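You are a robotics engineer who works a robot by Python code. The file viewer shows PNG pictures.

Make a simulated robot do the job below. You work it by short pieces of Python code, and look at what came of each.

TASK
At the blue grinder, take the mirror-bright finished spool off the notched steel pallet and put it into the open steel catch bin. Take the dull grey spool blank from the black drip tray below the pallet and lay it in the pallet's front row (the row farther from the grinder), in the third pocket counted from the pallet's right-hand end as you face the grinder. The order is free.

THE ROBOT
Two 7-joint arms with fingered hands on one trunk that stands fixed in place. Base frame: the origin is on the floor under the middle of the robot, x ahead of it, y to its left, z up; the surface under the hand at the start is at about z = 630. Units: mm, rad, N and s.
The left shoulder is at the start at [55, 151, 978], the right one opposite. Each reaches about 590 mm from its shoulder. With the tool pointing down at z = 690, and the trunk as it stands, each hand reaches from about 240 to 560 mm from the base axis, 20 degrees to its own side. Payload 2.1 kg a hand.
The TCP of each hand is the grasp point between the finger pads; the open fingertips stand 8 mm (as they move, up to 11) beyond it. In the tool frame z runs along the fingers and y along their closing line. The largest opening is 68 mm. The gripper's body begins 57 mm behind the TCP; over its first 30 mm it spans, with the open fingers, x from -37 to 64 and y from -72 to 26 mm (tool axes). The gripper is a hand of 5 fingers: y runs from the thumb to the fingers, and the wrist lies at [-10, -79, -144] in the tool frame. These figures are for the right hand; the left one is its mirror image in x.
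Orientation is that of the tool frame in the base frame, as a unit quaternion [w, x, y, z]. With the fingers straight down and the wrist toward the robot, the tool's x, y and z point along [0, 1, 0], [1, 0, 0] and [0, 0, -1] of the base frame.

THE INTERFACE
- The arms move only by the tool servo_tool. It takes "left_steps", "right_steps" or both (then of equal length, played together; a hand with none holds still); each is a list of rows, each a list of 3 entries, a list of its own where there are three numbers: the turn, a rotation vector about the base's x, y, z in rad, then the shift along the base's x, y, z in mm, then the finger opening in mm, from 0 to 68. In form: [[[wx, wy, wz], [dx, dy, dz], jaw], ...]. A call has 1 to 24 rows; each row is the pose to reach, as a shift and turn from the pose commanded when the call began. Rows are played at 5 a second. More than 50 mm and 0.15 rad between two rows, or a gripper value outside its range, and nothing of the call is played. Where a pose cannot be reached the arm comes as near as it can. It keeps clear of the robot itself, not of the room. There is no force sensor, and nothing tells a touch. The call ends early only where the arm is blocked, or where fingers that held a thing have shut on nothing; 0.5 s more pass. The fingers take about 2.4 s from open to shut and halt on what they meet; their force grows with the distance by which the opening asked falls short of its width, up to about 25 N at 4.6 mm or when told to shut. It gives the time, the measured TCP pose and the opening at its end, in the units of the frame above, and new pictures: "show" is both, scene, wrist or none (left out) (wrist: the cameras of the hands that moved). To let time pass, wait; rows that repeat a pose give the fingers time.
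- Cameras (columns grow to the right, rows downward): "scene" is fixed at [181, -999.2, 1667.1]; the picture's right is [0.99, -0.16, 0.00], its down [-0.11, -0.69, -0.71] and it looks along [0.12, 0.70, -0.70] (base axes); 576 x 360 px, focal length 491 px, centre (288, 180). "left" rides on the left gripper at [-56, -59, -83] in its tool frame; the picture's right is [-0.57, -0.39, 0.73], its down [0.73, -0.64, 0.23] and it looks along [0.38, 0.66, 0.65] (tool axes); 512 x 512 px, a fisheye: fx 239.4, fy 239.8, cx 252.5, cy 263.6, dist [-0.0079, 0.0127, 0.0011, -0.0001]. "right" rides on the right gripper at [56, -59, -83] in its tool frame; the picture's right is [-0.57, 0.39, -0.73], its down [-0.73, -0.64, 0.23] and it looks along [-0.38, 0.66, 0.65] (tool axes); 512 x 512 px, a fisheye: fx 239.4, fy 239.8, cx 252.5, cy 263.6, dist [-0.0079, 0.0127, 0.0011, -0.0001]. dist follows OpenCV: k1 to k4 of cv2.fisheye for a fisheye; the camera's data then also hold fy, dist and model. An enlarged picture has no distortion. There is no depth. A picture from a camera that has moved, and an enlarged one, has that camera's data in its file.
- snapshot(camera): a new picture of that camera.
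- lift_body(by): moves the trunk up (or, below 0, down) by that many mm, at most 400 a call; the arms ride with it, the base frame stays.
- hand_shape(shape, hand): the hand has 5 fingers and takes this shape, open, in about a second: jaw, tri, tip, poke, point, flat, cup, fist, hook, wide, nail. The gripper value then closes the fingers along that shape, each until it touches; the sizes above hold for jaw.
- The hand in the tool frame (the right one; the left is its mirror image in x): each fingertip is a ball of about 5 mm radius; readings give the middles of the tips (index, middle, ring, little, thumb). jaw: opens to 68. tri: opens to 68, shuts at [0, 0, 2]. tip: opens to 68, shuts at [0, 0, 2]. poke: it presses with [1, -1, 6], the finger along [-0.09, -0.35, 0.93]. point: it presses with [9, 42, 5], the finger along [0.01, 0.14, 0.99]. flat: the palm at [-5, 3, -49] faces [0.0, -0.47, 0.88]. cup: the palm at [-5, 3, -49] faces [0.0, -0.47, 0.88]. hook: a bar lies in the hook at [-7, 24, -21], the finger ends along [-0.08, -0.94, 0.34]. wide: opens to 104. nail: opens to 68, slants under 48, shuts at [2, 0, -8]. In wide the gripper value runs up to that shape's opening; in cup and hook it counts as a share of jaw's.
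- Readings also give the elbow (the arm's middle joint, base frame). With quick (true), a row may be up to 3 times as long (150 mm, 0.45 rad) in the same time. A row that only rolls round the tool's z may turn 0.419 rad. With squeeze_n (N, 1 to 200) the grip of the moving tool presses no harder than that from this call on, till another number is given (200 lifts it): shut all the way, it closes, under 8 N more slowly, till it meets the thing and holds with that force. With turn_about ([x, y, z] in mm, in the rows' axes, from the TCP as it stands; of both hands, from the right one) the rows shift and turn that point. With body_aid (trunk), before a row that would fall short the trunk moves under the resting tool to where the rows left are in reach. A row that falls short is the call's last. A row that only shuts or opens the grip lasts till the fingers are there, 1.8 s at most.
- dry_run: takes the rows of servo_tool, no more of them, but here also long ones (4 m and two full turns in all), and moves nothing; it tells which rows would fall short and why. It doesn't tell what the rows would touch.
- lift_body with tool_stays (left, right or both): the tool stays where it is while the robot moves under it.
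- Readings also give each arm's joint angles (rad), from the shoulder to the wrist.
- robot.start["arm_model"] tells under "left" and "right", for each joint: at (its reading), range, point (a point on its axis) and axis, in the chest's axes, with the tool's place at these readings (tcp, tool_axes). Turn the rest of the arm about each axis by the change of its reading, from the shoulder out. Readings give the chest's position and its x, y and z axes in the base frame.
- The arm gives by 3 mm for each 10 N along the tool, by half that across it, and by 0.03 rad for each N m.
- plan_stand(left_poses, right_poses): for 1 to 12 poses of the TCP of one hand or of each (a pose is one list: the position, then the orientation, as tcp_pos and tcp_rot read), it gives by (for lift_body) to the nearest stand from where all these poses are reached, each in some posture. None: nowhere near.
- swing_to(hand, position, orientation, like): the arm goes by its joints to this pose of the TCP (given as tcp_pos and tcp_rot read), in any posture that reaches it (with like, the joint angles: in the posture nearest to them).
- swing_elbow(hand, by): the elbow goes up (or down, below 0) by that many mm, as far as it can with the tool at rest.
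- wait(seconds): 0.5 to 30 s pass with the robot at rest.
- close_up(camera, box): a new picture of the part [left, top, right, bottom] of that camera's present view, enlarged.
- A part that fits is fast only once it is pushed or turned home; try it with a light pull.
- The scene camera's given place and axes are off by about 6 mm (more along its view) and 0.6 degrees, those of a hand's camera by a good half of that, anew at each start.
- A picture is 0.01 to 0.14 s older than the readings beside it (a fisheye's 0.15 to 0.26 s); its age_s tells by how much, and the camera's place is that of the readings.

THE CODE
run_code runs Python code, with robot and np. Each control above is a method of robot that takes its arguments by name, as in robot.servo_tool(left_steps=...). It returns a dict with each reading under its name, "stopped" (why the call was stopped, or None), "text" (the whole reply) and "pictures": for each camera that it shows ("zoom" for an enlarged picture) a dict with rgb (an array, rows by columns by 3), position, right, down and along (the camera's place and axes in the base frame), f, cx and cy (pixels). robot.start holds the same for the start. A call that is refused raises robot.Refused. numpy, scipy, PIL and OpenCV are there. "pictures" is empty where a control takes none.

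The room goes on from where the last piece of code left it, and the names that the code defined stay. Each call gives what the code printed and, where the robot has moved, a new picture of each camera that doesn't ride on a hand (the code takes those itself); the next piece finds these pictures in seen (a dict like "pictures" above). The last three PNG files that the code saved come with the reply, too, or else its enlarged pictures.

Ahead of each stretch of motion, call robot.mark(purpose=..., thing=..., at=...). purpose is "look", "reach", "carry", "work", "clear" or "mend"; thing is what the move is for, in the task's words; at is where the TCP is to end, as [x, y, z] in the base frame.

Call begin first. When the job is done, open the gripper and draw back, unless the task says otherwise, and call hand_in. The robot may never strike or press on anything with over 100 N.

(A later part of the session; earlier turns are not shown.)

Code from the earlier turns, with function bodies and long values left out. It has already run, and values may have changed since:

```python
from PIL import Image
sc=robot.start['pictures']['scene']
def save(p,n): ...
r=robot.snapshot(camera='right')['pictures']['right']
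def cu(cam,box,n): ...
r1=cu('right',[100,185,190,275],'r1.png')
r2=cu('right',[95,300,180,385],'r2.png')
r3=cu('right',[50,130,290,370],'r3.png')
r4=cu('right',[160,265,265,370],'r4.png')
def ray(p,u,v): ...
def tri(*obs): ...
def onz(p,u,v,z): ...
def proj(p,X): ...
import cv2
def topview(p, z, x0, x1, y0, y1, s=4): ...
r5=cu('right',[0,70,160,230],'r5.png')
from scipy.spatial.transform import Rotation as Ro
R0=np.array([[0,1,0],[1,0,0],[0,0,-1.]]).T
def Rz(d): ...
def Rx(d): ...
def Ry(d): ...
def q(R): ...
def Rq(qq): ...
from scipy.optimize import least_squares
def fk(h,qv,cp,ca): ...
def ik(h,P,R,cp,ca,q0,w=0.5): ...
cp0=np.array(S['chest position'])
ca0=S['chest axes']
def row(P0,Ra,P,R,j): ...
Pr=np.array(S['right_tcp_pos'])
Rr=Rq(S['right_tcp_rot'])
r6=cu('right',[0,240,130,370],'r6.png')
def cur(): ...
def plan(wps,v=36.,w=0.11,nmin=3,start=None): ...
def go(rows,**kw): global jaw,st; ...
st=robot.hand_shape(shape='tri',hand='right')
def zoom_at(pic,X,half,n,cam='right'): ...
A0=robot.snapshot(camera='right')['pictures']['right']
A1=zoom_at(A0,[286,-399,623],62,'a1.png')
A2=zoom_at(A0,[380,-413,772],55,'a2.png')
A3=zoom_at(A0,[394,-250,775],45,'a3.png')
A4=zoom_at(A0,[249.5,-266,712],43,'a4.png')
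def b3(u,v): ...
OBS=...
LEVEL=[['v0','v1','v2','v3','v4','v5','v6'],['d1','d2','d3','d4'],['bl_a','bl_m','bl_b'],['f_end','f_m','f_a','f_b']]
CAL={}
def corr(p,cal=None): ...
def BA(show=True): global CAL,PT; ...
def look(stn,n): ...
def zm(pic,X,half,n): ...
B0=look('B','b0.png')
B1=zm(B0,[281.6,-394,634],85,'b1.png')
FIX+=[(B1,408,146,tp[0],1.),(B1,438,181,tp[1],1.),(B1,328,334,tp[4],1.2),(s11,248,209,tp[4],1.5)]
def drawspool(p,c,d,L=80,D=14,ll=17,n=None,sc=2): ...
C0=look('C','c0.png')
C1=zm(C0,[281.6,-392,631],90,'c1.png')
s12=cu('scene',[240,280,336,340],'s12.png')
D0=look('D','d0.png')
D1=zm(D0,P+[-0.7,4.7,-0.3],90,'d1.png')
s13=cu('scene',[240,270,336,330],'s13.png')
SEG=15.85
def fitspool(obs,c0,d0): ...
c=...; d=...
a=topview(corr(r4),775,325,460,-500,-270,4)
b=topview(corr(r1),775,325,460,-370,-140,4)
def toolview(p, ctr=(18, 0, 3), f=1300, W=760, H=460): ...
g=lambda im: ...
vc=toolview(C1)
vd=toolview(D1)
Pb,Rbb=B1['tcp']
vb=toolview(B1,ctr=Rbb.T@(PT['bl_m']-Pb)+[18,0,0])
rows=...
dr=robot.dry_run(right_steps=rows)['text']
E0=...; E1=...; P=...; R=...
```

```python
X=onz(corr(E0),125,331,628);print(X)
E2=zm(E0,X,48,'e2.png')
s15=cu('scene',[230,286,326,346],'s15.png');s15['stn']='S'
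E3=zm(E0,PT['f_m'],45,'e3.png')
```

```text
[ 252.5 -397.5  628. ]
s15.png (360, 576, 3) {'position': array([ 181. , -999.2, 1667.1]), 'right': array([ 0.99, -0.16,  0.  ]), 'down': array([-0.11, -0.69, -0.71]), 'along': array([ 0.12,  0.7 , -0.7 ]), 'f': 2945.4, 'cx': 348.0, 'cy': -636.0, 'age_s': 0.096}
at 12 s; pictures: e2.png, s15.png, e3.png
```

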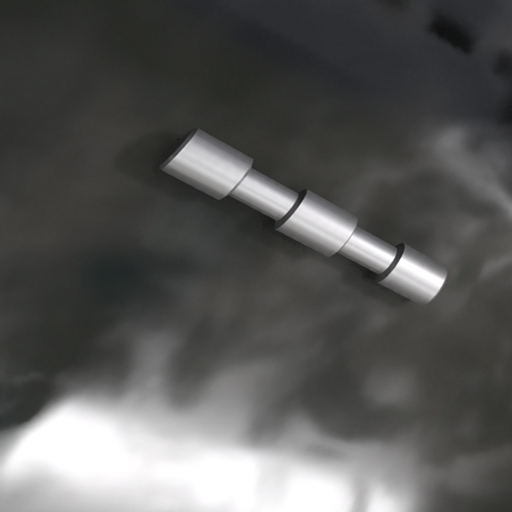

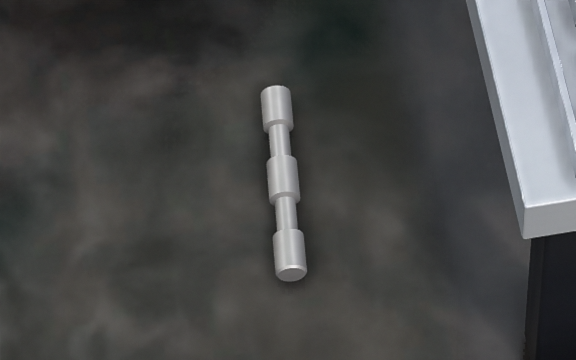

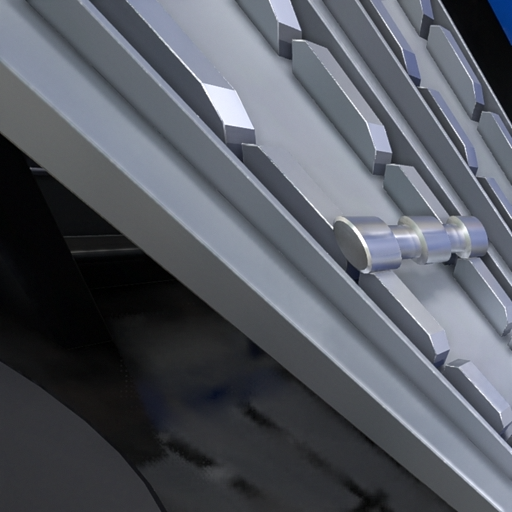

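```python
E4=zm(E0,(PT['v2']+PT['v3'])/2,62,'e4.png')
E5=zm(E0,(PT['v5']+PT['v6'])/2+[0,20,-10],62,'e5.png')
E6=zm(E0,[385,-405,773],62,'e6.png')
for n in ['v1','v2','v3','v4','v5','v6']: print(n,proj(corr(E4),PT[n]),proj(corr(E5),PT[n]))
for n in ['f_end','f_a','f_m','f_b']: print(n,proj(corr(E3),PT[n]))
```

```text
v1 [110.04 -86.27] [-190.72 -521.84]
v2 [217.77 135.81] [ -38.32 -207.69]
v3 [293.06 291.67] [68.18 12.78]
v4 [348.43 406.11] [146.51 174.67]
v5 [391.16 494.21] [206.96 299.3 ]
v6 [425.14 564.36] [255.03 398.54]
f_end [327.77 236.12]
f_a [348.78 235.79]
f_m [408.08 229.75]
f_b [453.84 226.4 ]
at 12 s; pictures: e4.png, e5.png, e6.png
```

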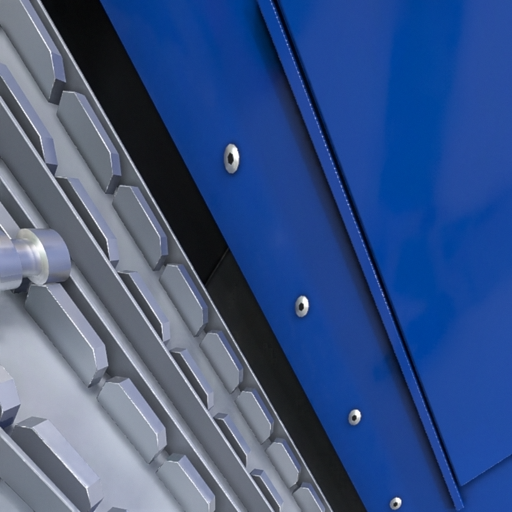

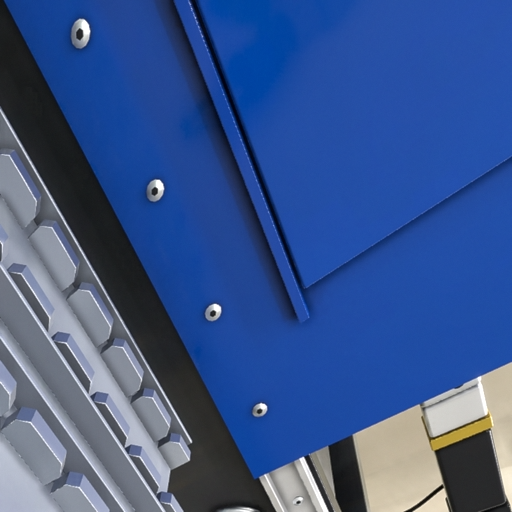

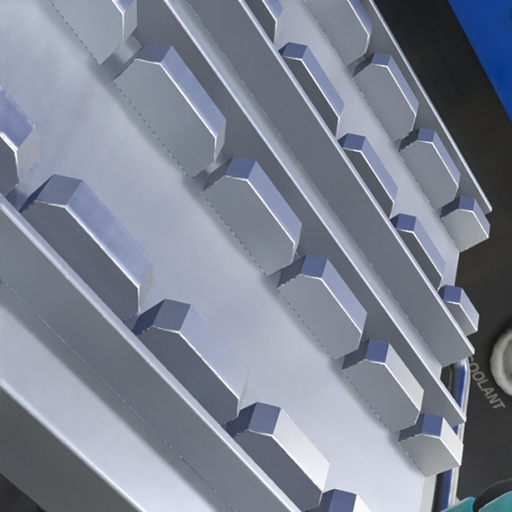

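```python
np.set_printoptions(precision=4)
for p in (E0,E2,E5): print(p['position'],p['right'],p['along'])
for p in (A0,B0,C0,D0,E0):
    P,R=p['tcp'];print(R.T@(p['position']-P),R.T@p['right'],R.T@p['along'])
np.set_printoptions(precision=2)
OBS['v2'].append((E4,231,158));OBS['v3']+=[(E4,301,306),(E5,79,33)];OBS['v4']+=[(E5,154,190)];OBS['v5']+=[(E5,213,313)];OBS['v6']+=[(E5,259,410)]
OBS['f_end'].append((E3,350,244))
OBS['n_a']=[(E2,207,164),(s15,277,106)];OBS['n_m']=[(E2,318,223),(s15,283,180)];OBS['n_b']=[(E2,414,274),(s15,289.5,254)]
LEVEL[2]=['bl_a','bl_m','bl_b','n_a','n_m','n_b']
import inspect
def BA(show=True,sp=.6,sr=.005):
    global CAL,PT
    names=list(OBS);stn=['S','M']+sorted({o[0]['stn'] for v in OBS.values() for o in v}-{'S'})
    x0=np.r_[np.zeros(6*len(stn)),np.concatenate([tri(*OBS[n])[0] for n in names])]
    def un(x): return {s:x[6*i:6*i+6] for i,s in enumerate(stn)},{n:x[6*len(stn)+3*i:6*len(stn)+3*i+3] for i,n in enumerate(names)}
    def f(x):
        cal,pt=un(x);res=[];cache={}
        def cc(p):
            if id(p) not in cache: cache[id(p)]=corr(p,cal)
            return cache[id(p)]
        for n in names:
            for p,u,v in OBS[n]: res+=list((proj(cc(p),pt[n])-[u+.5,v+.5])/1.0)
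        for p,u,v,X,sg in FIX:
            o,d=ray(cc(p),u,v);res+=list(np.cross(X-o,d)/sg)
        for L in LEVEL:
            z=np.array([pt[n][2] for n in L]);res+=list((z-z.mean())/0.3)
        for s in stn:
            a,b={'S':(5,.008),'M':(2.5,.005)}.get(s,(sp,sr));res+=list(cal[s][:3]/a)+list(cal[s][3:]/b)
        return np.array(res)
    s=least_squares(f,x0,loss='soft_l1',f_scale=2,x_scale='jac');CAL,PT=un(s.x)
    sd=un(np.sqrt(np.diag(np.linalg.inv(s.jac.T@s.jac))))
    print('rms',np.sqrt(np.mean(s.fun**2)),'max',np.abs(s.fun).max())
    for k in CAL: print(k,CAL[k][:3],np.degrees(CAL[k][3:]),sd[0][k][:3])
    for n in names:
        if show is True or n in show: print(n,PT[n],sd[1][n])
BA(['bl_m','n_a','n_m','n_b','f_m','f_end','pc'])
```

```text
[ 222.2 -333.1  878.2] [ 0.2395 -0.6474  0.7235] [ 0.5463 -0.5262 -0.6516]
[ 222.2 -333.1  878.2] [ 0.2395 -0.6474  0.7235] [ 0.5463 -0.5262 -0.6516]
[ 222.2 -333.1  878.2] [ 0.2395 -0.6474  0.7235] [ 0.5463 -0.5262 -0.6516]
[ 55.4    -59.3331 -82.3325] [-0.5667  0.3864 -0.7278] [-0.3767  0.6639  0.6459]
[ 55.043  -59.9447 -83.1864] [-0.5665  0.3845 -0.7288] [-0.3791  0.6637  0.6449]
[ 55.8997 -59.5949 -85.4003] [-0.563   0.3873 -0.7301] [-0.3786  0.6643  0.6444]
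[ 54.1614 -60.0269 -82.8478] [-0.5674  0.3867 -0.727 ] [-0.3767  0.6632  0.6469]
[ 56.4407 -57.341  -80.8824] [-0.5652  0.3873 -0.7283] [-0.3762  0.6648  0.6454]
rms 0.6311956426544252 max 4.247103878105194
S [-0.64 -7.26  2.43] [-0.16  0.02  0.92] [3.69 2.68 2.87]
M [-0.35 -1.67 -3.3 ] [ 0.1  -0.09 -0.42] [0.79 0.85 1.13]
0 [-0.01 -0.15  0.08] [-0.02  0.05 -0.19] [0.56 0.55 0.55]
A [ 1.28  0.27 -0.11] [ 0.05  0.09 -0.13] [0.61 0.47 0.47]
B [0.18 0.11 0.13] [-0.06 -0.09  0.12] [0.55 0.51 0.56]
E [-2.55  0.2   0.01] [-0.08  0.1   1.07] [0.71 0.49 0.46]
bl_m [ 282.11 -397.09  628.86] [0.74 0.69 1.11]
f_end [ 352.07 -247.99  776.81] [0.98 0.84 0.98]
f_m [ 391.91 -248.51  776.78] [1.03 0.96 1.02]
pc [ 321.26 -130.39  761.59] [1.4  1.31 1.7 ]
n_a [ 252.26 -365.93  628.98] [0.76 0.76 1.15]
n_m [ 249.66 -398.11  628.78] [0.76 0.76 1.14]
n_b [ 247.15 -429.86  628.79] [0.78 0.78 1.14]
at 12 s; pictures: none, as the robot has not moved
```

```python
o2=robot.snapshot(camera='right');print(o2['text']);En=o2['pictures']['right']
print(En['position'],En['age_s'],E0['age_s'],np.abs(En['rgb'].astype(int)-E0['rgb']).mean())
print(cv2.phaseCorrelate(En['rgb'][20:220,100:330,1].astype('f4'),E0['rgb'][20:220,100:330,1].astype('f4')),cv2.phaseCorrelate(En['rgb'][295:365,85:165,1].astype('f4'),E0['rgb'][295:365,85:165,1].astype('f4')))
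print(robot.dry_run(right_steps=[[[0,0,0],[0,0,0],0]])['text'])
P,R=cur();print([P+R@np.array(t) for t in st['right_fingertips']])
for p in (r,r1,r2,r3,r4,r5,r6): p['tcp']=(Pr,Rr)
print(Rr.T@(r['position']-Pr))
CAMT=np.array([55.6,-59.2,-83.])
for p in (r,r1,r2,r3,r4,r5,r6,A0,A1,A2,A3,A4,B0,B1,C0,C1,D0,D1,E0,E1,E2,E3,E4,E5,E6):
    p['pos_given']=p['position'].copy();p['position']=p['tcp'][0]+p['tcp'][1]@CAMT
BA(['bl_m','n_a','n_m','n_b','f_m','f_end','pc'],sp=1.0)
for nm,qq,pp in [('A',[-0.281,0.689,0.845,1.819,1.096,-1.302,-0.431],A0),('B',[-0.11,0.663,0.6,1.491,1.065,-1.084,-0.639],B0),('C',[-0.068,0.627,0.546,1.37,1.07,-0.995,-0.745],C0),('D',[-0.182,0.66,0.653,1.581,1.073,-1.108,-0.604],D0),('E',st['right_joint angles'],E0)]:
    p_,R_,_=fk('right',qq,cp0,ca0);print(nm,p_-pp['tcp'][0],np.degrees(Ro.from_matrix(R_@pp['tcp'][1].T).as_rotvec()),p_+R_@CAMT-pp['pos_given'])
```

```text
taken
[ 222.2 -333.1  878.2] 0.156 0.156 2.2479540506998696
((0.0019388173450209933, 0.0025503095277485954), 1.0017799647649128) ((-0.02106928300541, -0.020242843751496764), 1.0156365099880431)
every row is in reach
right fingertips at the last pose, as now bent (base frame): [[268.0, -395.0, 793.0], [263.0, -407.0, 792.0], [255.0, -416.0, 832.0], [253.0, -423.0, 836.0], [262.0, -399.0, 793.0]]
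[array([ 268.09, -396.55,  794.79]), array([ 262.95, -407.31,  793.97]), array([ 253.95, -417.  ,  832.18]), array([ 252.3 , -423.21,  837.66]), array([ 261.57, -400.24,  794.22])]
[ 55.5  -59.43 -82.83]
rms 0.5515778368850716 max 3.841249185566141
S [-1.13 -7.11  3.13] [-0.14  0.03  0.91] [3.71 2.73 3.41]
M [-0.84 -1.26 -2.98] [ 0.09 -0.05 -0.37] [0.89 0.91 1.18]
0 [-0.39 -0.27  0.53] [ 0.01  0.05 -0.15] [0.85 0.83 0.86]
A [1.16 0.46 0.1 ] [ 0.05  0.05 -0.14] [0.66 0.66 0.7 ]
B [ 0.12 -0.1   0.61] [-0.14 -0.05  0.05] [0.8  0.74 0.89]
E [-0.92  0.54 -1.12] [-0.04  0.06  1.1 ] [0.69 0.71 0.72]
bl_m [ 281.97 -396.84  629.45] [0.74 0.67 1.13]
f_end [ 351.74 -248.05  777.33] [1.02 0.86 1.  ]
f_m [ 391.55 -248.6   777.33] [1.09 0.98 1.04]
pc [ 320.98 -130.67  762.29] [1.42 1.38 1.7 ]
n_a [ 251.98 -365.89  629.6 ] [0.76 0.75 1.17]
n_m [ 249.37 -398.02  629.41] [0.75 0.75 1.16]
n_b [ 246.85 -429.72  629.42] [0.77 0.77 1.16]
A [-1.77  1.13  0.9 ] [-0.09 -0.31 -0.06] [-2.02  1.53  1.16]
B [-1.79  0.83  2.38] [-0.19 -0.43 -0.11] [-1.59  1.82  1.57]
C [-1.99 -0.01  2.52] [-0.24 -0.24  0.01] [-1.93  0.04 -0.37]
D [-2.4   0.82  1.32] [-0.09 -0.08 -0.02] [-1.73  2.45  1.29]
E [-1.84  1.39 -0.01] [-0.15 -0.15  0.15] [-4.22  1.13  1.83]
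at 12 s; pictures: scene
```

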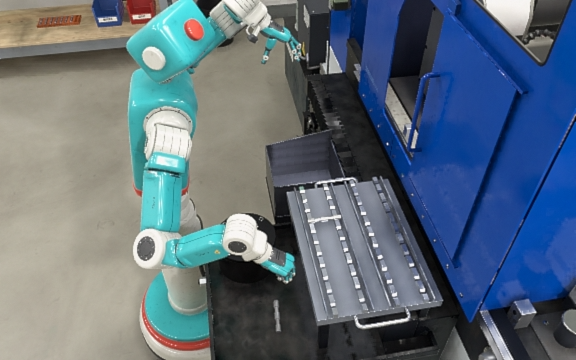

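```python
CP=np.array([263.6,-400.7,795.3]);CR=Rz(-14.3)@R0
print(np.degrees(Ro.from_matrix(CR@cur()[1].T).as_rotvec()))
def fkp(): return fk('right',st['right_joint angles'],cp0,ca0)[:2]
def mv(wps,extra=(),kw={},**k):
    global CP,CR
    rows=plan(wps,start=(CP,CR),**k)
    for j in extra: rows.append([rows[-1][0],rows[-1][1],float(j)])
    return play(rows,**kw)
def play(rows,**kw):
    global CP,CR
    dr=robot.dry_run(right_steps=rows)['text']
    if not dr.startswith('every'): raise Exception(dr)
    o=go(rows,**kw)
    CP=CP+np.array(rows[-1][1]);CR=Ro.from_rotvec(rows[-1][0]).as_matrix()@CR
    p_,R_=fkp()
    print('rows',len(rows),'cmd',CP,'meas-cmd',cur()[0]-CP,np.degrees(Ro.from_matrix(cur()[1]@CR.T).as_rotvec()),'fk-cmd',p_-CP,np.degrees(Ro.from_matrix(R_@CR.T).as_rotvec()))
    return o
def look(stn,n):
    p=robot.snapshot(camera='right')['pictures']['right'];save(p,n);return fixp(p,stn)
def fixp(p,stn):
    p['tcp']=(CP.copy(),CR.copy());p['stn']=stn;p['pos_given']=p['position'].copy();p['position']=CP+CR@CAMT;return p
def zm(pic,X,half,n): return fixp(zoom_at(pic,X,half,n),pic['stn'])
def sz(X,n):
    u,v=proj(corr(sc),X);u=int(u);v=int(min(v,330));z=robot.close_up(camera='scene',box=[u-48,v-30,u+48,v+30])['pictures']['zoom'];save(z,n);z['stn']='S';return z
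robot.mark(purpose='mend',thing='dull grey spool blank',at=[249.5,-397,629])
Rb=Rz(-4.6)@R0
o=mv([([251,-397.5,700],Rz(-6)@R0,26),([249.5,-397,652],Rb,28)],v=30)
F0=look('F','f0.png');F1=zm(F0,[249.5,-394,632],88,'f1.png');s16=sz([249.5,-398,635],'s16.png')
for n in('n_a','n_m','n_b'): print(proj(corr(F1),PT[n]),proj(corr(s16),PT[n]))
```

```text
[-0.29 -0.37  0.08]
stopped None
time_s: 13.5
right_tcp_pos: [249.8, -395.9, 652.0]
right_tcp_rot: [-0.004, 0.734, 0.68, -0.001]
right_grip_width: 28.2
right_shape: tri
right_fingertips: [[5.6, 17.7, 2.7], [-6.4, 18.7, 1.4], [-17.1, -5.4, -35.5], [-23.5, -5.5, -41.0], [-0.6, -19.1, 1.2]]
right_joint angles: [-0.265, 0.581, 0.677, 1.614, 1.012, -1.028, -0.527]
right_elbow: [1.5, -283.7, 810.9]
right joints allow a turn about the tool's z of: [3.491, -1.571]
trunk travel left (down, up): [-220.0, 684.0]
chest position: [38.4, -2.4, 979.9]
chest axes: [[0.9874, 0.0003, -0.1582], [0.0, 1.0, 0.0018], [0.1582, -0.0018, 0.9874]]
rows 7 cmd [ 249.5 -397.   652. ] meas-cmd [0.3 1.1 0. ] [0.26 0.39 0.23] fk-cmd [-1.4   1.36  0.95] [0.18 0.15 0.16]
[200.03 138.28] [283.57 119.96]
[294.05 238.69] [289.97 192.32]
[371.98 321.11] [296.65 266.32]
at 14 s; pictures: scene, f0.png, f1.png, s16.png
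```

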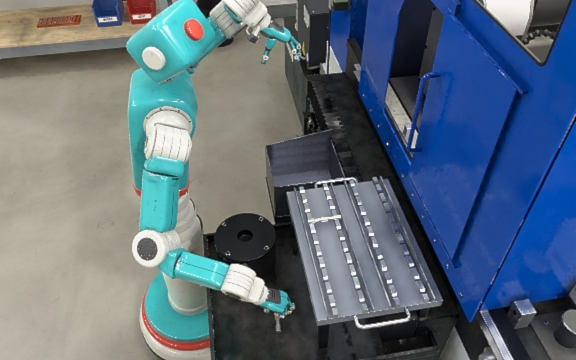

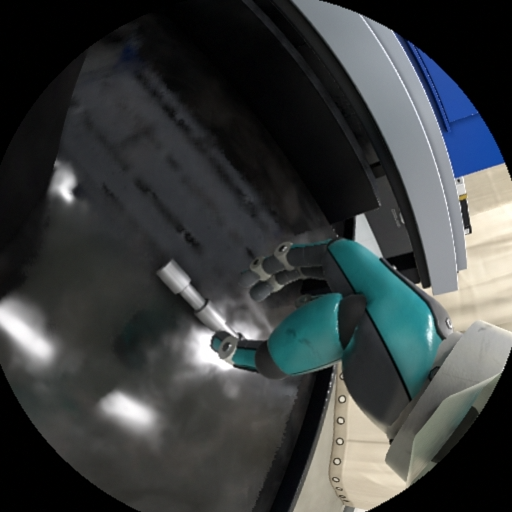

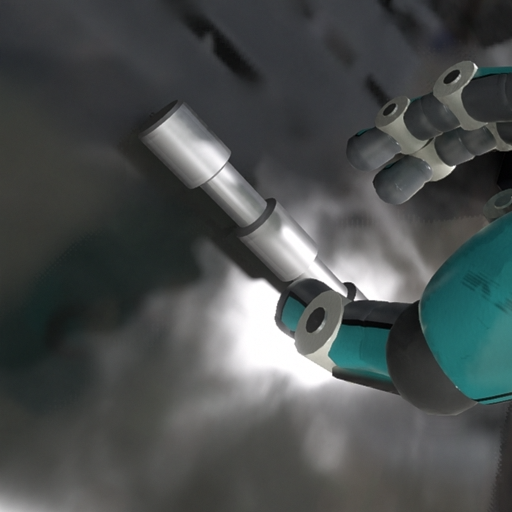

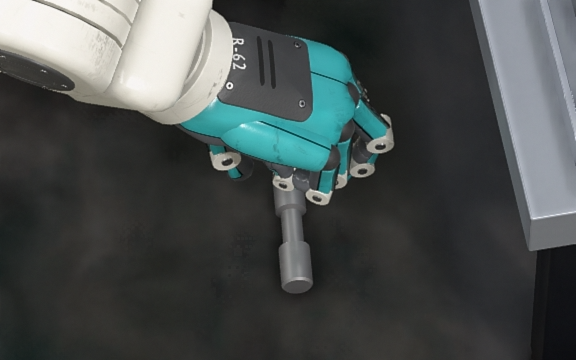

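```python
def settle():
    global st
    st=robot.wait(seconds=0.5);p_,R_=fkp()
    print('t',st['time_s'],'meas-cmd',cur()[0]-CP,np.degrees(Ro.from_matrix(cur()[1]@CR.T).as_rotvec()),'fk-cmd',p_-CP,np.degrees(Ro.from_matrix(R_@CR.T).as_rotvec()),st['right_grip_width'],st['right_fingertips'])
settle()
G0=look('G','g0.png');G1=zm(F0,[249.5,-394,632],88,'g1.png');G1['stn']='G';s17=sz([249.5,-398,635],'s17.png')
for n in('n_a','n_m','n_b'): print(proj(corr(G1),PT[n]))
for t in st['right_fingertips']: print(proj(corr(s17),CP+CR@np.array(t)),proj(corr(G1),CP+CR@np.array(t)))
```

```text
t 14.0 meas-cmd [0.4 1.  0.5] [0.1  0.4  0.23] fk-cmd [-0.9   1.04  1.78] [0.05 0.1  0.19] 28.2 [[5.6, 17.7, 2.7], [-6.4, 18.7, 1.4], [-17.1, -5.4, -35.5], [-23.5, -5.5, -41.0], [-0.6, -19.1, 1.2]]
[199.84 138.04]
[293.83 238.49]
[371.73 320.92]
[332.64 146.61] [369.97 150.77]
[337.97 172.07] [404.99 183.58]
[275.08 152.07] [550.18 297.96]
[275.68 159.57] [597.44 321.67]
[239.38 167.35] [313.08 308.14]
at 14 s; pictures: scene, g0.png, g1.png, s17.png
```

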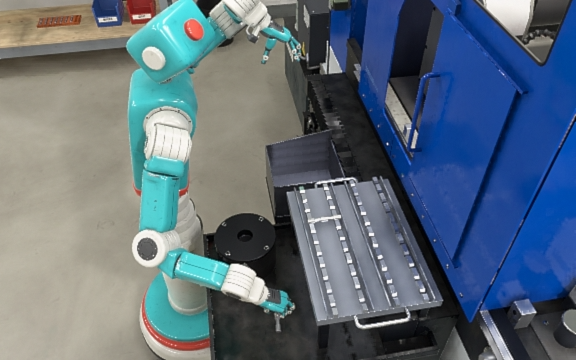

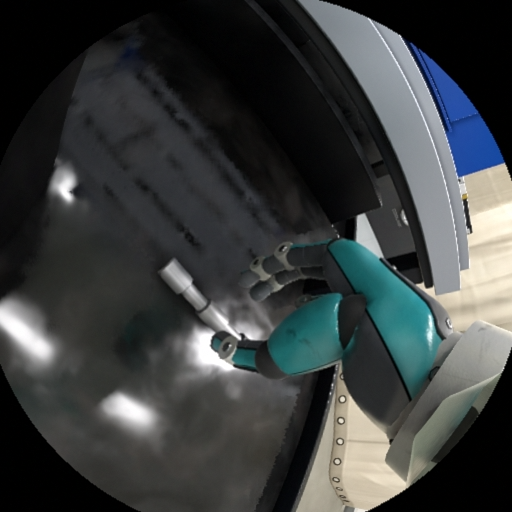

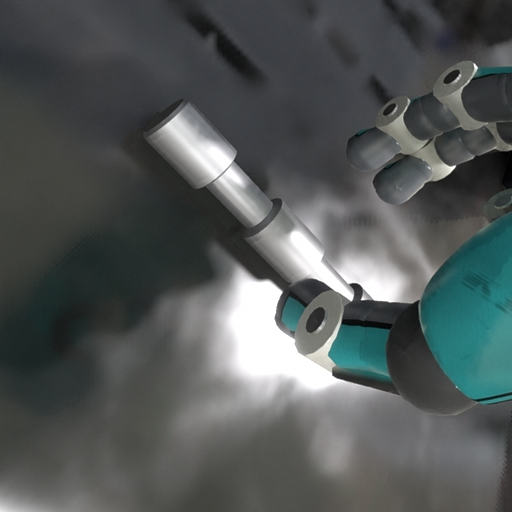

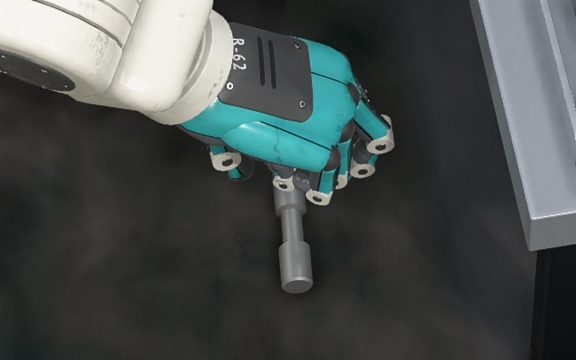

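```python
G1['position']=G1['position']+[0.5,0.6,0.1]
OBS['n_a'].append((G1,190,145));OBS['n_m'].append((G1,285,242))
BA(['bl_m','n_a','n_m','n_b','f_m','f_end','pc'],sp=.8)
for z in (625,627,629): print(z,onz(corr({**G1,'stn':'x'}),285,242,z),onz(corr({**G1,'stn':'x'}),190,145,z),onz(corr({**C1,'stn':'x'}),184,138,z),onz(corr({**A1,'stn':'x'}),295,246,z),onz(corr({**r2,'stn':'x'}),288,220,z))
```

```text
rms 0.5731647903167619 max 4.0261915029843625
S [-0.82 -7.63  1.93] [-0.16  0.02  0.93] [3.69 2.71 3.05]
M [-0.39 -1.54 -3.06] [ 0.05 -0.05 -0.38] [0.8  0.81 1.14]
0 [-0.31 -0.16  0.44] [ 0.03  0.07 -0.12] [0.72 0.69 0.73]
A [ 0.96  0.44 -0.17] [ 0.08  0.1  -0.09] [0.55 0.55 0.59]
B [-0.11 -0.02  0.27] [-0.12  0.02  0.05] [0.65 0.62 0.72]
E [-0.95  0.53 -1.28] [0.01 0.12 1.15] [0.59 0.6  0.64]
G [ 0.4  -0.35  0.72] [-0.13 -0.19 -0.11] [0.68 0.64 0.81]
bl_m [ 282.01 -396.92  629.14] [0.73 0.67 1.1 ]
f_end [ 351.94 -247.91  777.25] [0.99 0.85 0.98]
f_m [ 391.77 -248.47  777.21] [1.05 0.97 1.02]
pc [ 321.13 -130.41  762.14] [1.4  1.34 1.69]
n_a [ 251.83 -365.98  629.2 ] [0.75 0.74 1.13]
n_m [ 249.45 -397.97  629.08] [0.73 0.74 1.11]
n_b [ 246.83 -429.83  629.11] [0.76 0.77 1.12]
625 [ 250.5 -398.8  625. ] [ 252.7 -366.1  625. ] [ 281.9 -365.6  625. ] [ 283.6 -399.1  625. ] [ 283.9 -397.6  625. ]
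627 [ 249.5 -397.6  627. ] [ 251.7 -365.5  627. ] [ 280.5 -365.1  627. ] [ 282.6 -398.5  627. ] [ 283.5 -397.   627. ]
629 [ 248.5 -396.4  629. ] [ 250.6 -365.   629. ] [ 279.1 -364.6  629. ] [ 281.7 -397.8  629. ] [ 283.1 -396.4  629. ]
at 14 s; pictures: none, as the robot has not moved
```

```python
robot.mark(purpose='mend',thing='dull grey spool blank',at=[249.1,-397.3,628.5])
o=mv([([249.1,-397.3,628.5],Rb,23)],v=14,extra=[23])
H0=look('H','h0.png');H1=zm(H0,CP+[-0.7,4.7,-0.3],90,'h1.png');s18=sz([249.5,-398,635],'s18.png')
for n in('n_a','n_m','n_b'): print(proj(corr(H1),PT[n]))
```

```text
stopped None
time_s: 15.1
right_tcp_pos: [250.3, -397.6, 629.6]
right_tcp_rot: [-0.002, 0.733, 0.68, -0.001]
right_grip_width: 23.5
right_shape: tri
right_fingertips: [[6.0, 15.2, 2.9], [-6.0, 16.2, 1.4], [-15.7, -3.6, -35.6], [-23.5, -5.5, -41.0], [0.5, -16.2, 2.1]]
right_joint angles: [-0.229, 0.565, 0.634, 1.506, 1.025, -0.958, -0.607]
right_elbow: [7.3, -280.2, 808.9]
right joints allow a turn about the tool's z of: [3.142, -1.222]
trunk travel left (down, up): [-220.0, 684.0]
chest position: [38.3, -2.2, 979.9]
chest axes: [[0.9874, 0.0003, -0.1581], [0.0, 1.0, 0.0016], [0.1581, -0.0016, 0.9874]]
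rows 5 cmd [ 249.1 -397.3  628.5] meas-cmd [ 1.2 -0.3  1.1] [0.09 0.24 0.3 ] fk-cmd [-1.47 -0.04  1.94] [0.18 0.13 0.14]
[193.23 131.71]
[293.89 247.39]
[375.51 341.99]
at 15 s; pictures: scene, h0.png, h1.png, s18.png
```

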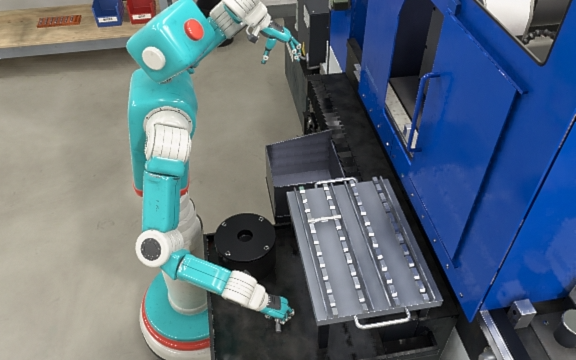

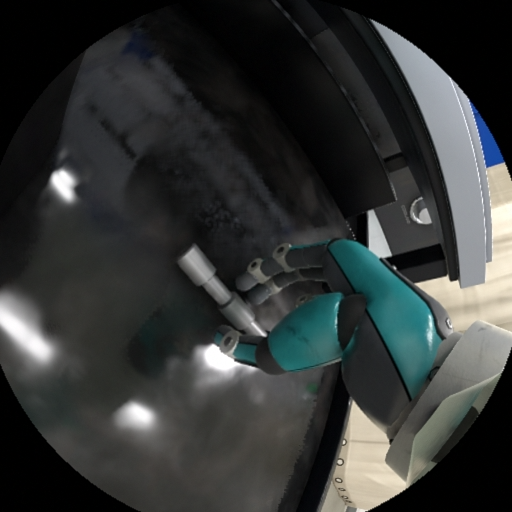

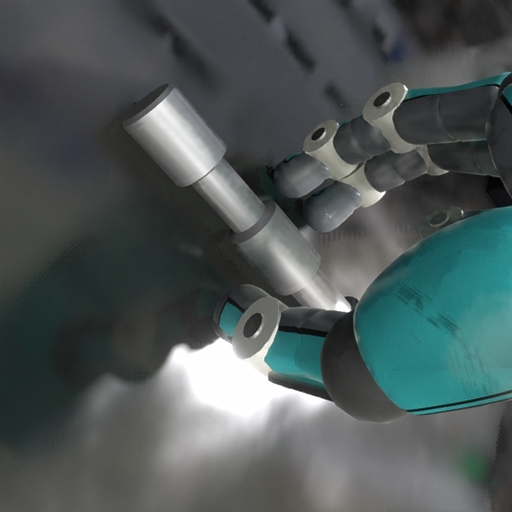

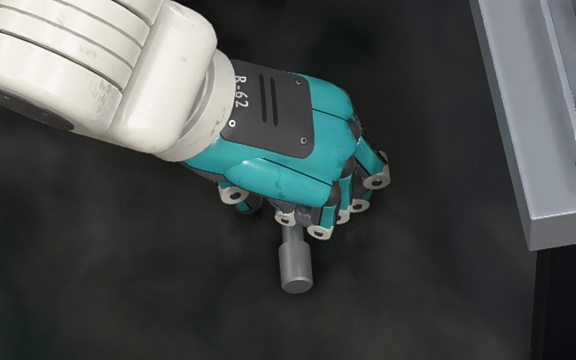

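```python
H2=fixp(robot.close_up(camera='right',box=[180,255,285,360])['pictures']['zoom'],'H')
Image.fromarray(g(H2['rgb'])).resize((1024,1024),Image.BICUBIC).save('h2.png')
vc=toolview({**C1,'stn':'x'});vh=toolview({**H1,'stn':'x'})
Image.fromarray(g(np.vstack([vc['rgb'],vh['rgb']]))).save('cmp.png')
a=np.hstack([s17['rgb'][90:310,190:410],s18['rgb'][90:310,190:410]])
Image.fromarray(g(a)).resize((1320,660),Image.BICUBIC).save('cmp2.png')
```

```text
at 15 s; pictures: h2.png, cmp.png, cmp2.png
```

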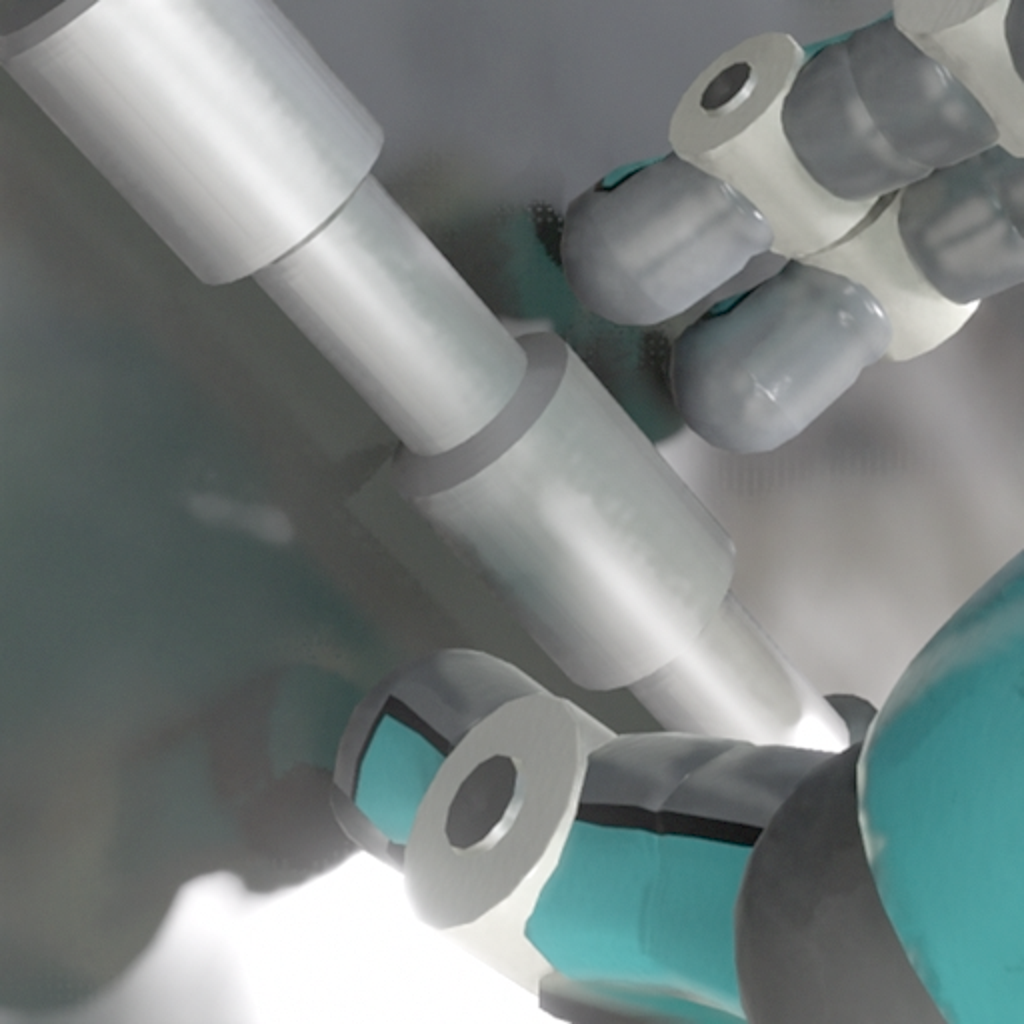

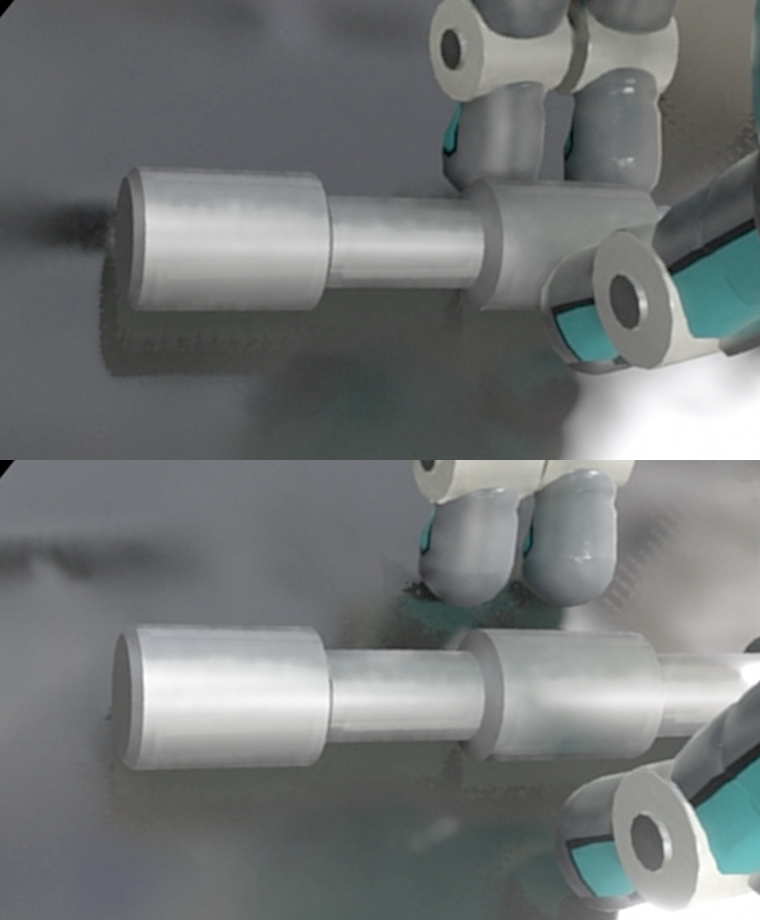

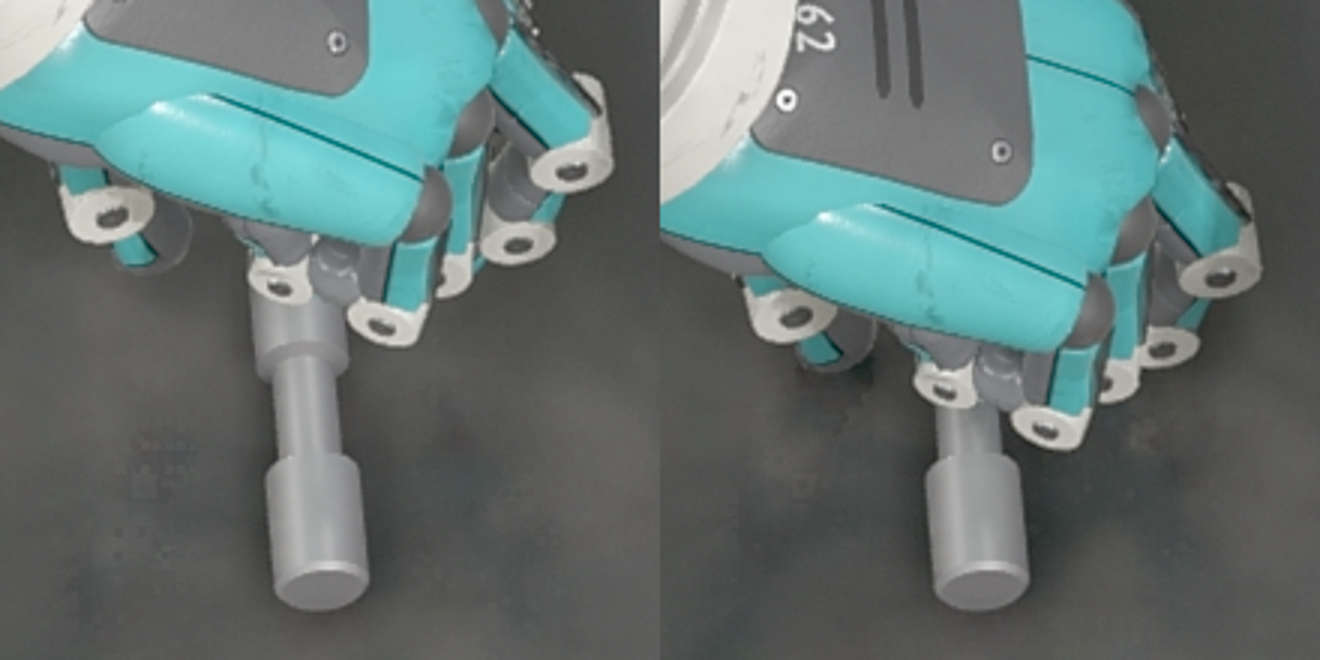

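```python
robot.mark(purpose='mend',thing='dull grey spool blank',at=[249.1,-397.1,626.3])
o=play([[[0,0,0],[0,0.2,-2.2],23.],[[0,0,0],[0,0.2,-2.2],0.]],squeeze_n=6)
def handview(stn):
    p=fixp(robot.close_up(camera='right',box=[140,210,320,390])['pictures']['zoom'],stn);return p,toolview({**p,'stn':'x'})
I1,vi=handview('I')
Image.fromarray(g(np.vstack([vc['rgb'],vi['rgb']]))).save('cmp.png')
s19=sz([249.5,-398,635],'s19.png')
```

```text
stopped None
time_s: 17.0
right_tcp_pos: [249.3, -396.7, 629.2]
right_tcp_rot: [-0.001, 0.734, 0.679, 0.0]
right_grip_width: 8.5
right_shape: tri
right_fingertips: [[5.8, 8.2, 3.2], [-6.4, 7.4, 2.6], [-15.9, -5.1, -38.8], [-24.2, -5.0, -43.0], [-0.3, -9.1, 2.3]]
right_joint angles: [-0.225, 0.565, 0.632, 1.503, 1.026, -0.955, -0.611]
right_elbow: [6.9, -281.5, 806.6]
right joints allow a turn about the tool's z of: [3.142, -1.222]
trunk travel left (down, up): [-220.0, 684.0]
chest position: [37.9, 0.2, 978.9]
chest axes: [[0.9874, 0.0001, -0.1579], [0.0, 1.0, 0.0008], [0.1579, -0.0008, 0.9874]]
rows 2 cmd [ 249.1 -397.1  626.3] meas-cmd [0.2 0.4 2.9] [0.08 0.08 0.14] fk-cmd [-0.26 -0.25  4.13] [ 0.11 -0.08  0.24]
at 17 s; pictures: scene, cmp.png, s19.png
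```

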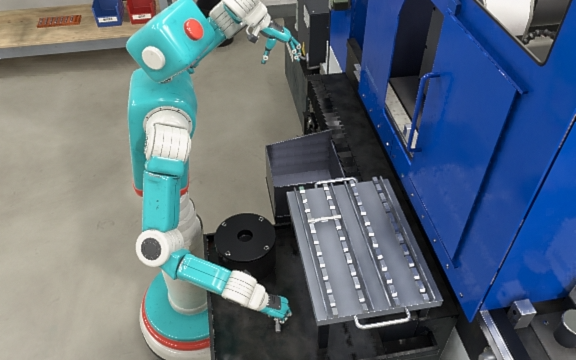

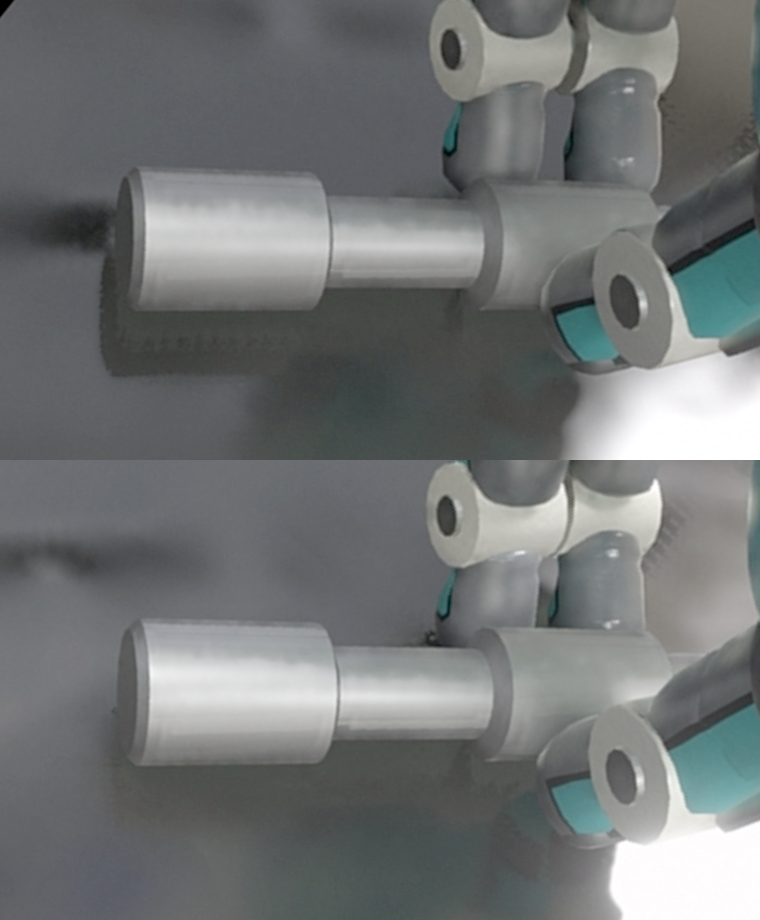

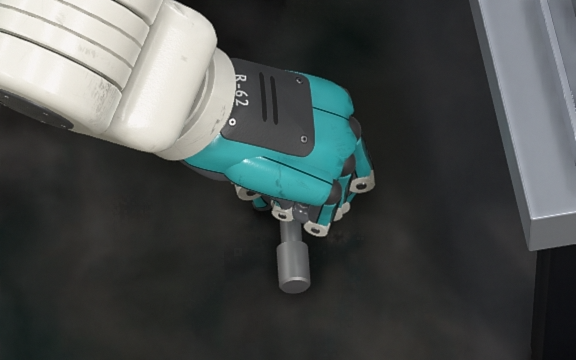

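```python
robot.mark(purpose='carry',thing='dull grey spool blank',at=[389,-412.5,779])
o=play([[[0,0,0],[0,0,z],0.] for z in (4,10,17,22,24)])
J1,vj=handview('J')
settle()
K1,vk=handview('K')
Image.fromarray(g(np.vstack([vi['rgb'][20:420],vj['rgb'][20:420],vk['rgb'][20:420]]))).save('cmp.png')
s20=sz(CP,'s20.png')
```

```text
stopped None
time_s: 18.4
right_tcp_pos: [248.5, -397.8, 650.6]
right_tcp_rot: [-0.004, 0.734, 0.679, -0.001]
right_grip_width: 7.3
right_shape: tri
right_fingertips: [[5.8, 8.2, 3.2], [-7.1, 6.7, 3.9], [-15.5, -4.9, -41.7], [-24.2, -4.7, -46.0], [-0.3, -9.1, 2.3]]
right_joint angles: [-0.271, 0.585, 0.677, 1.606, 1.019, -1.019, -0.534]
right_elbow: [-0.1, -285.2, 811.6]
right joints allow a turn about the tool's z of: [3.491, -1.571]
trunk travel left (down, up): [-220.0, 684.0]
chest position: [38.3, -1.9, 980.1]
chest axes: [[0.9874, 0.0003, -0.1582], [0.0, 1.0, 0.0019], [0.1582, -0.0019, 0.9874]]
rows 5 cmd [ 249.1 -397.1  650.3] meas-cmd [-0.6 -0.7  0.3] [0.26 0.4  0.14] fk-cmd [-2.43 -0.28  1.59] [0.02 0.19 0.13]
t 18.9 meas-cmd [-0.6 -0.7  0.2] [0.17 0.32 0.14] fk-cmd [-2.43  0.19  1.2 ] [-0.01  0.25  0.31] 8.8 [[6.2, 7.0, 1.7], [-6.1, 6.4, 1.2], [-15.5, -4.4, -43.6], [-23.9, -3.9, -45.8], [0.2, -10.8, 2.1]]
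at 19 s; pictures: scene, cmp.png, s20.png
```

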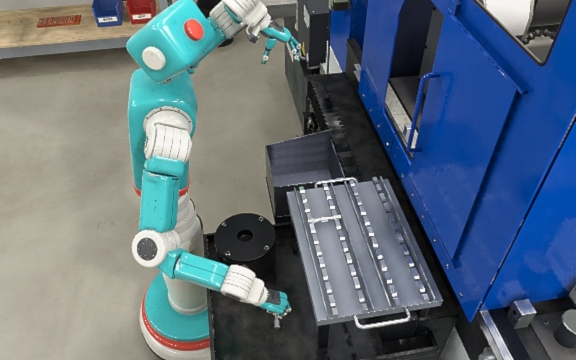

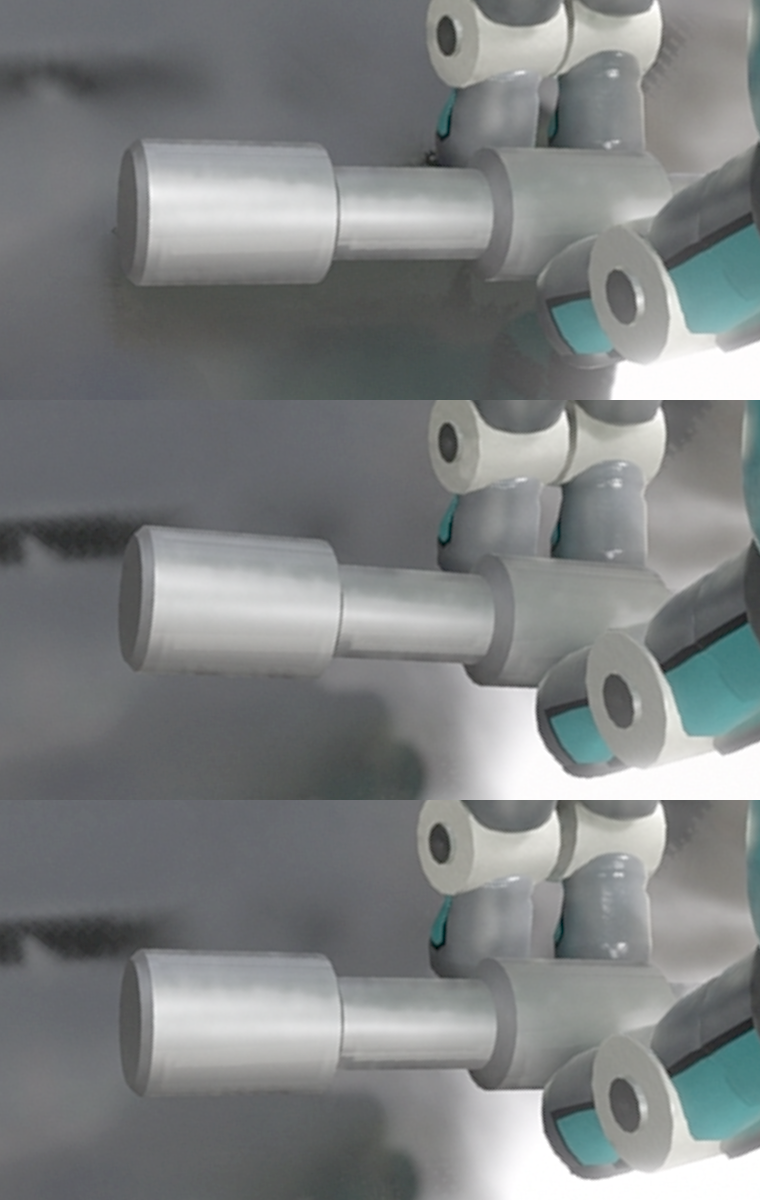

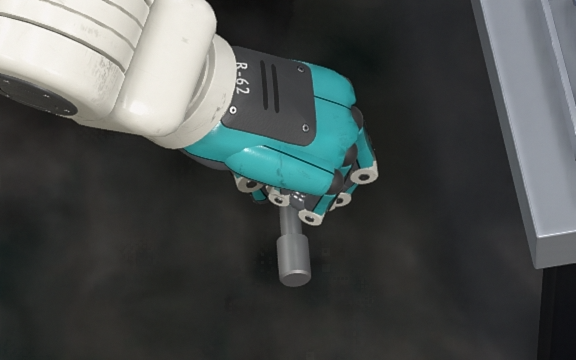

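```python
ims=[vk['rgb'][20:420]]
for k in range(3):
    settle();L1,vl=handview('L');ims.append(vl['rgb'][20:420])
Image.fromarray(g(np.vstack([np.hstack(ims[:2]),np.hstack(ims[2:])]))).save('cmp.png')
s21=sz(CP,'s21.png')
```

```text
t 19.4 meas-cmd [-0.6 -0.7  0.1] [0.26 0.4  0.14] fk-cmd [-2.43  0.19  1.2 ] [-0.01  0.25  0.31] 8.8 [[6.2, 7.0, 1.7], [-6.1, 6.4, 1.2], [-15.5, -4.4, -43.6], [-23.9, -3.9, -45.8], [0.2, -10.8, 2.1]]
t 19.9 meas-cmd [-0.6 -0.7  0.1] [0.17 0.32 0.14] fk-cmd [-2.43  0.19  1.2 ] [-0.01  0.25  0.31] 8.8 [[6.2, 7.0, 1.7], [-6.1, 6.4, 1.2], [-15.5, -4.4, -43.6], [-23.9, -3.9, -45.8], [0.2, -10.8, 2.1]]
t 20.4 meas-cmd [-0.6 -0.7  0.1] [0.17 0.32 0.14] fk-cmd [-2.43  0.19  1.2 ] [-0.01  0.25  0.31] 8.8 [[6.2, 7.0, 1.7], [-6.1, 6.4, 1.2], [-15.5, -4.4, -43.6], [-23.9, -3.9, -45.8], [0.2, -10.8, 2.1]]
at 20 s; pictures: scene, cmp.png, s21.png
```

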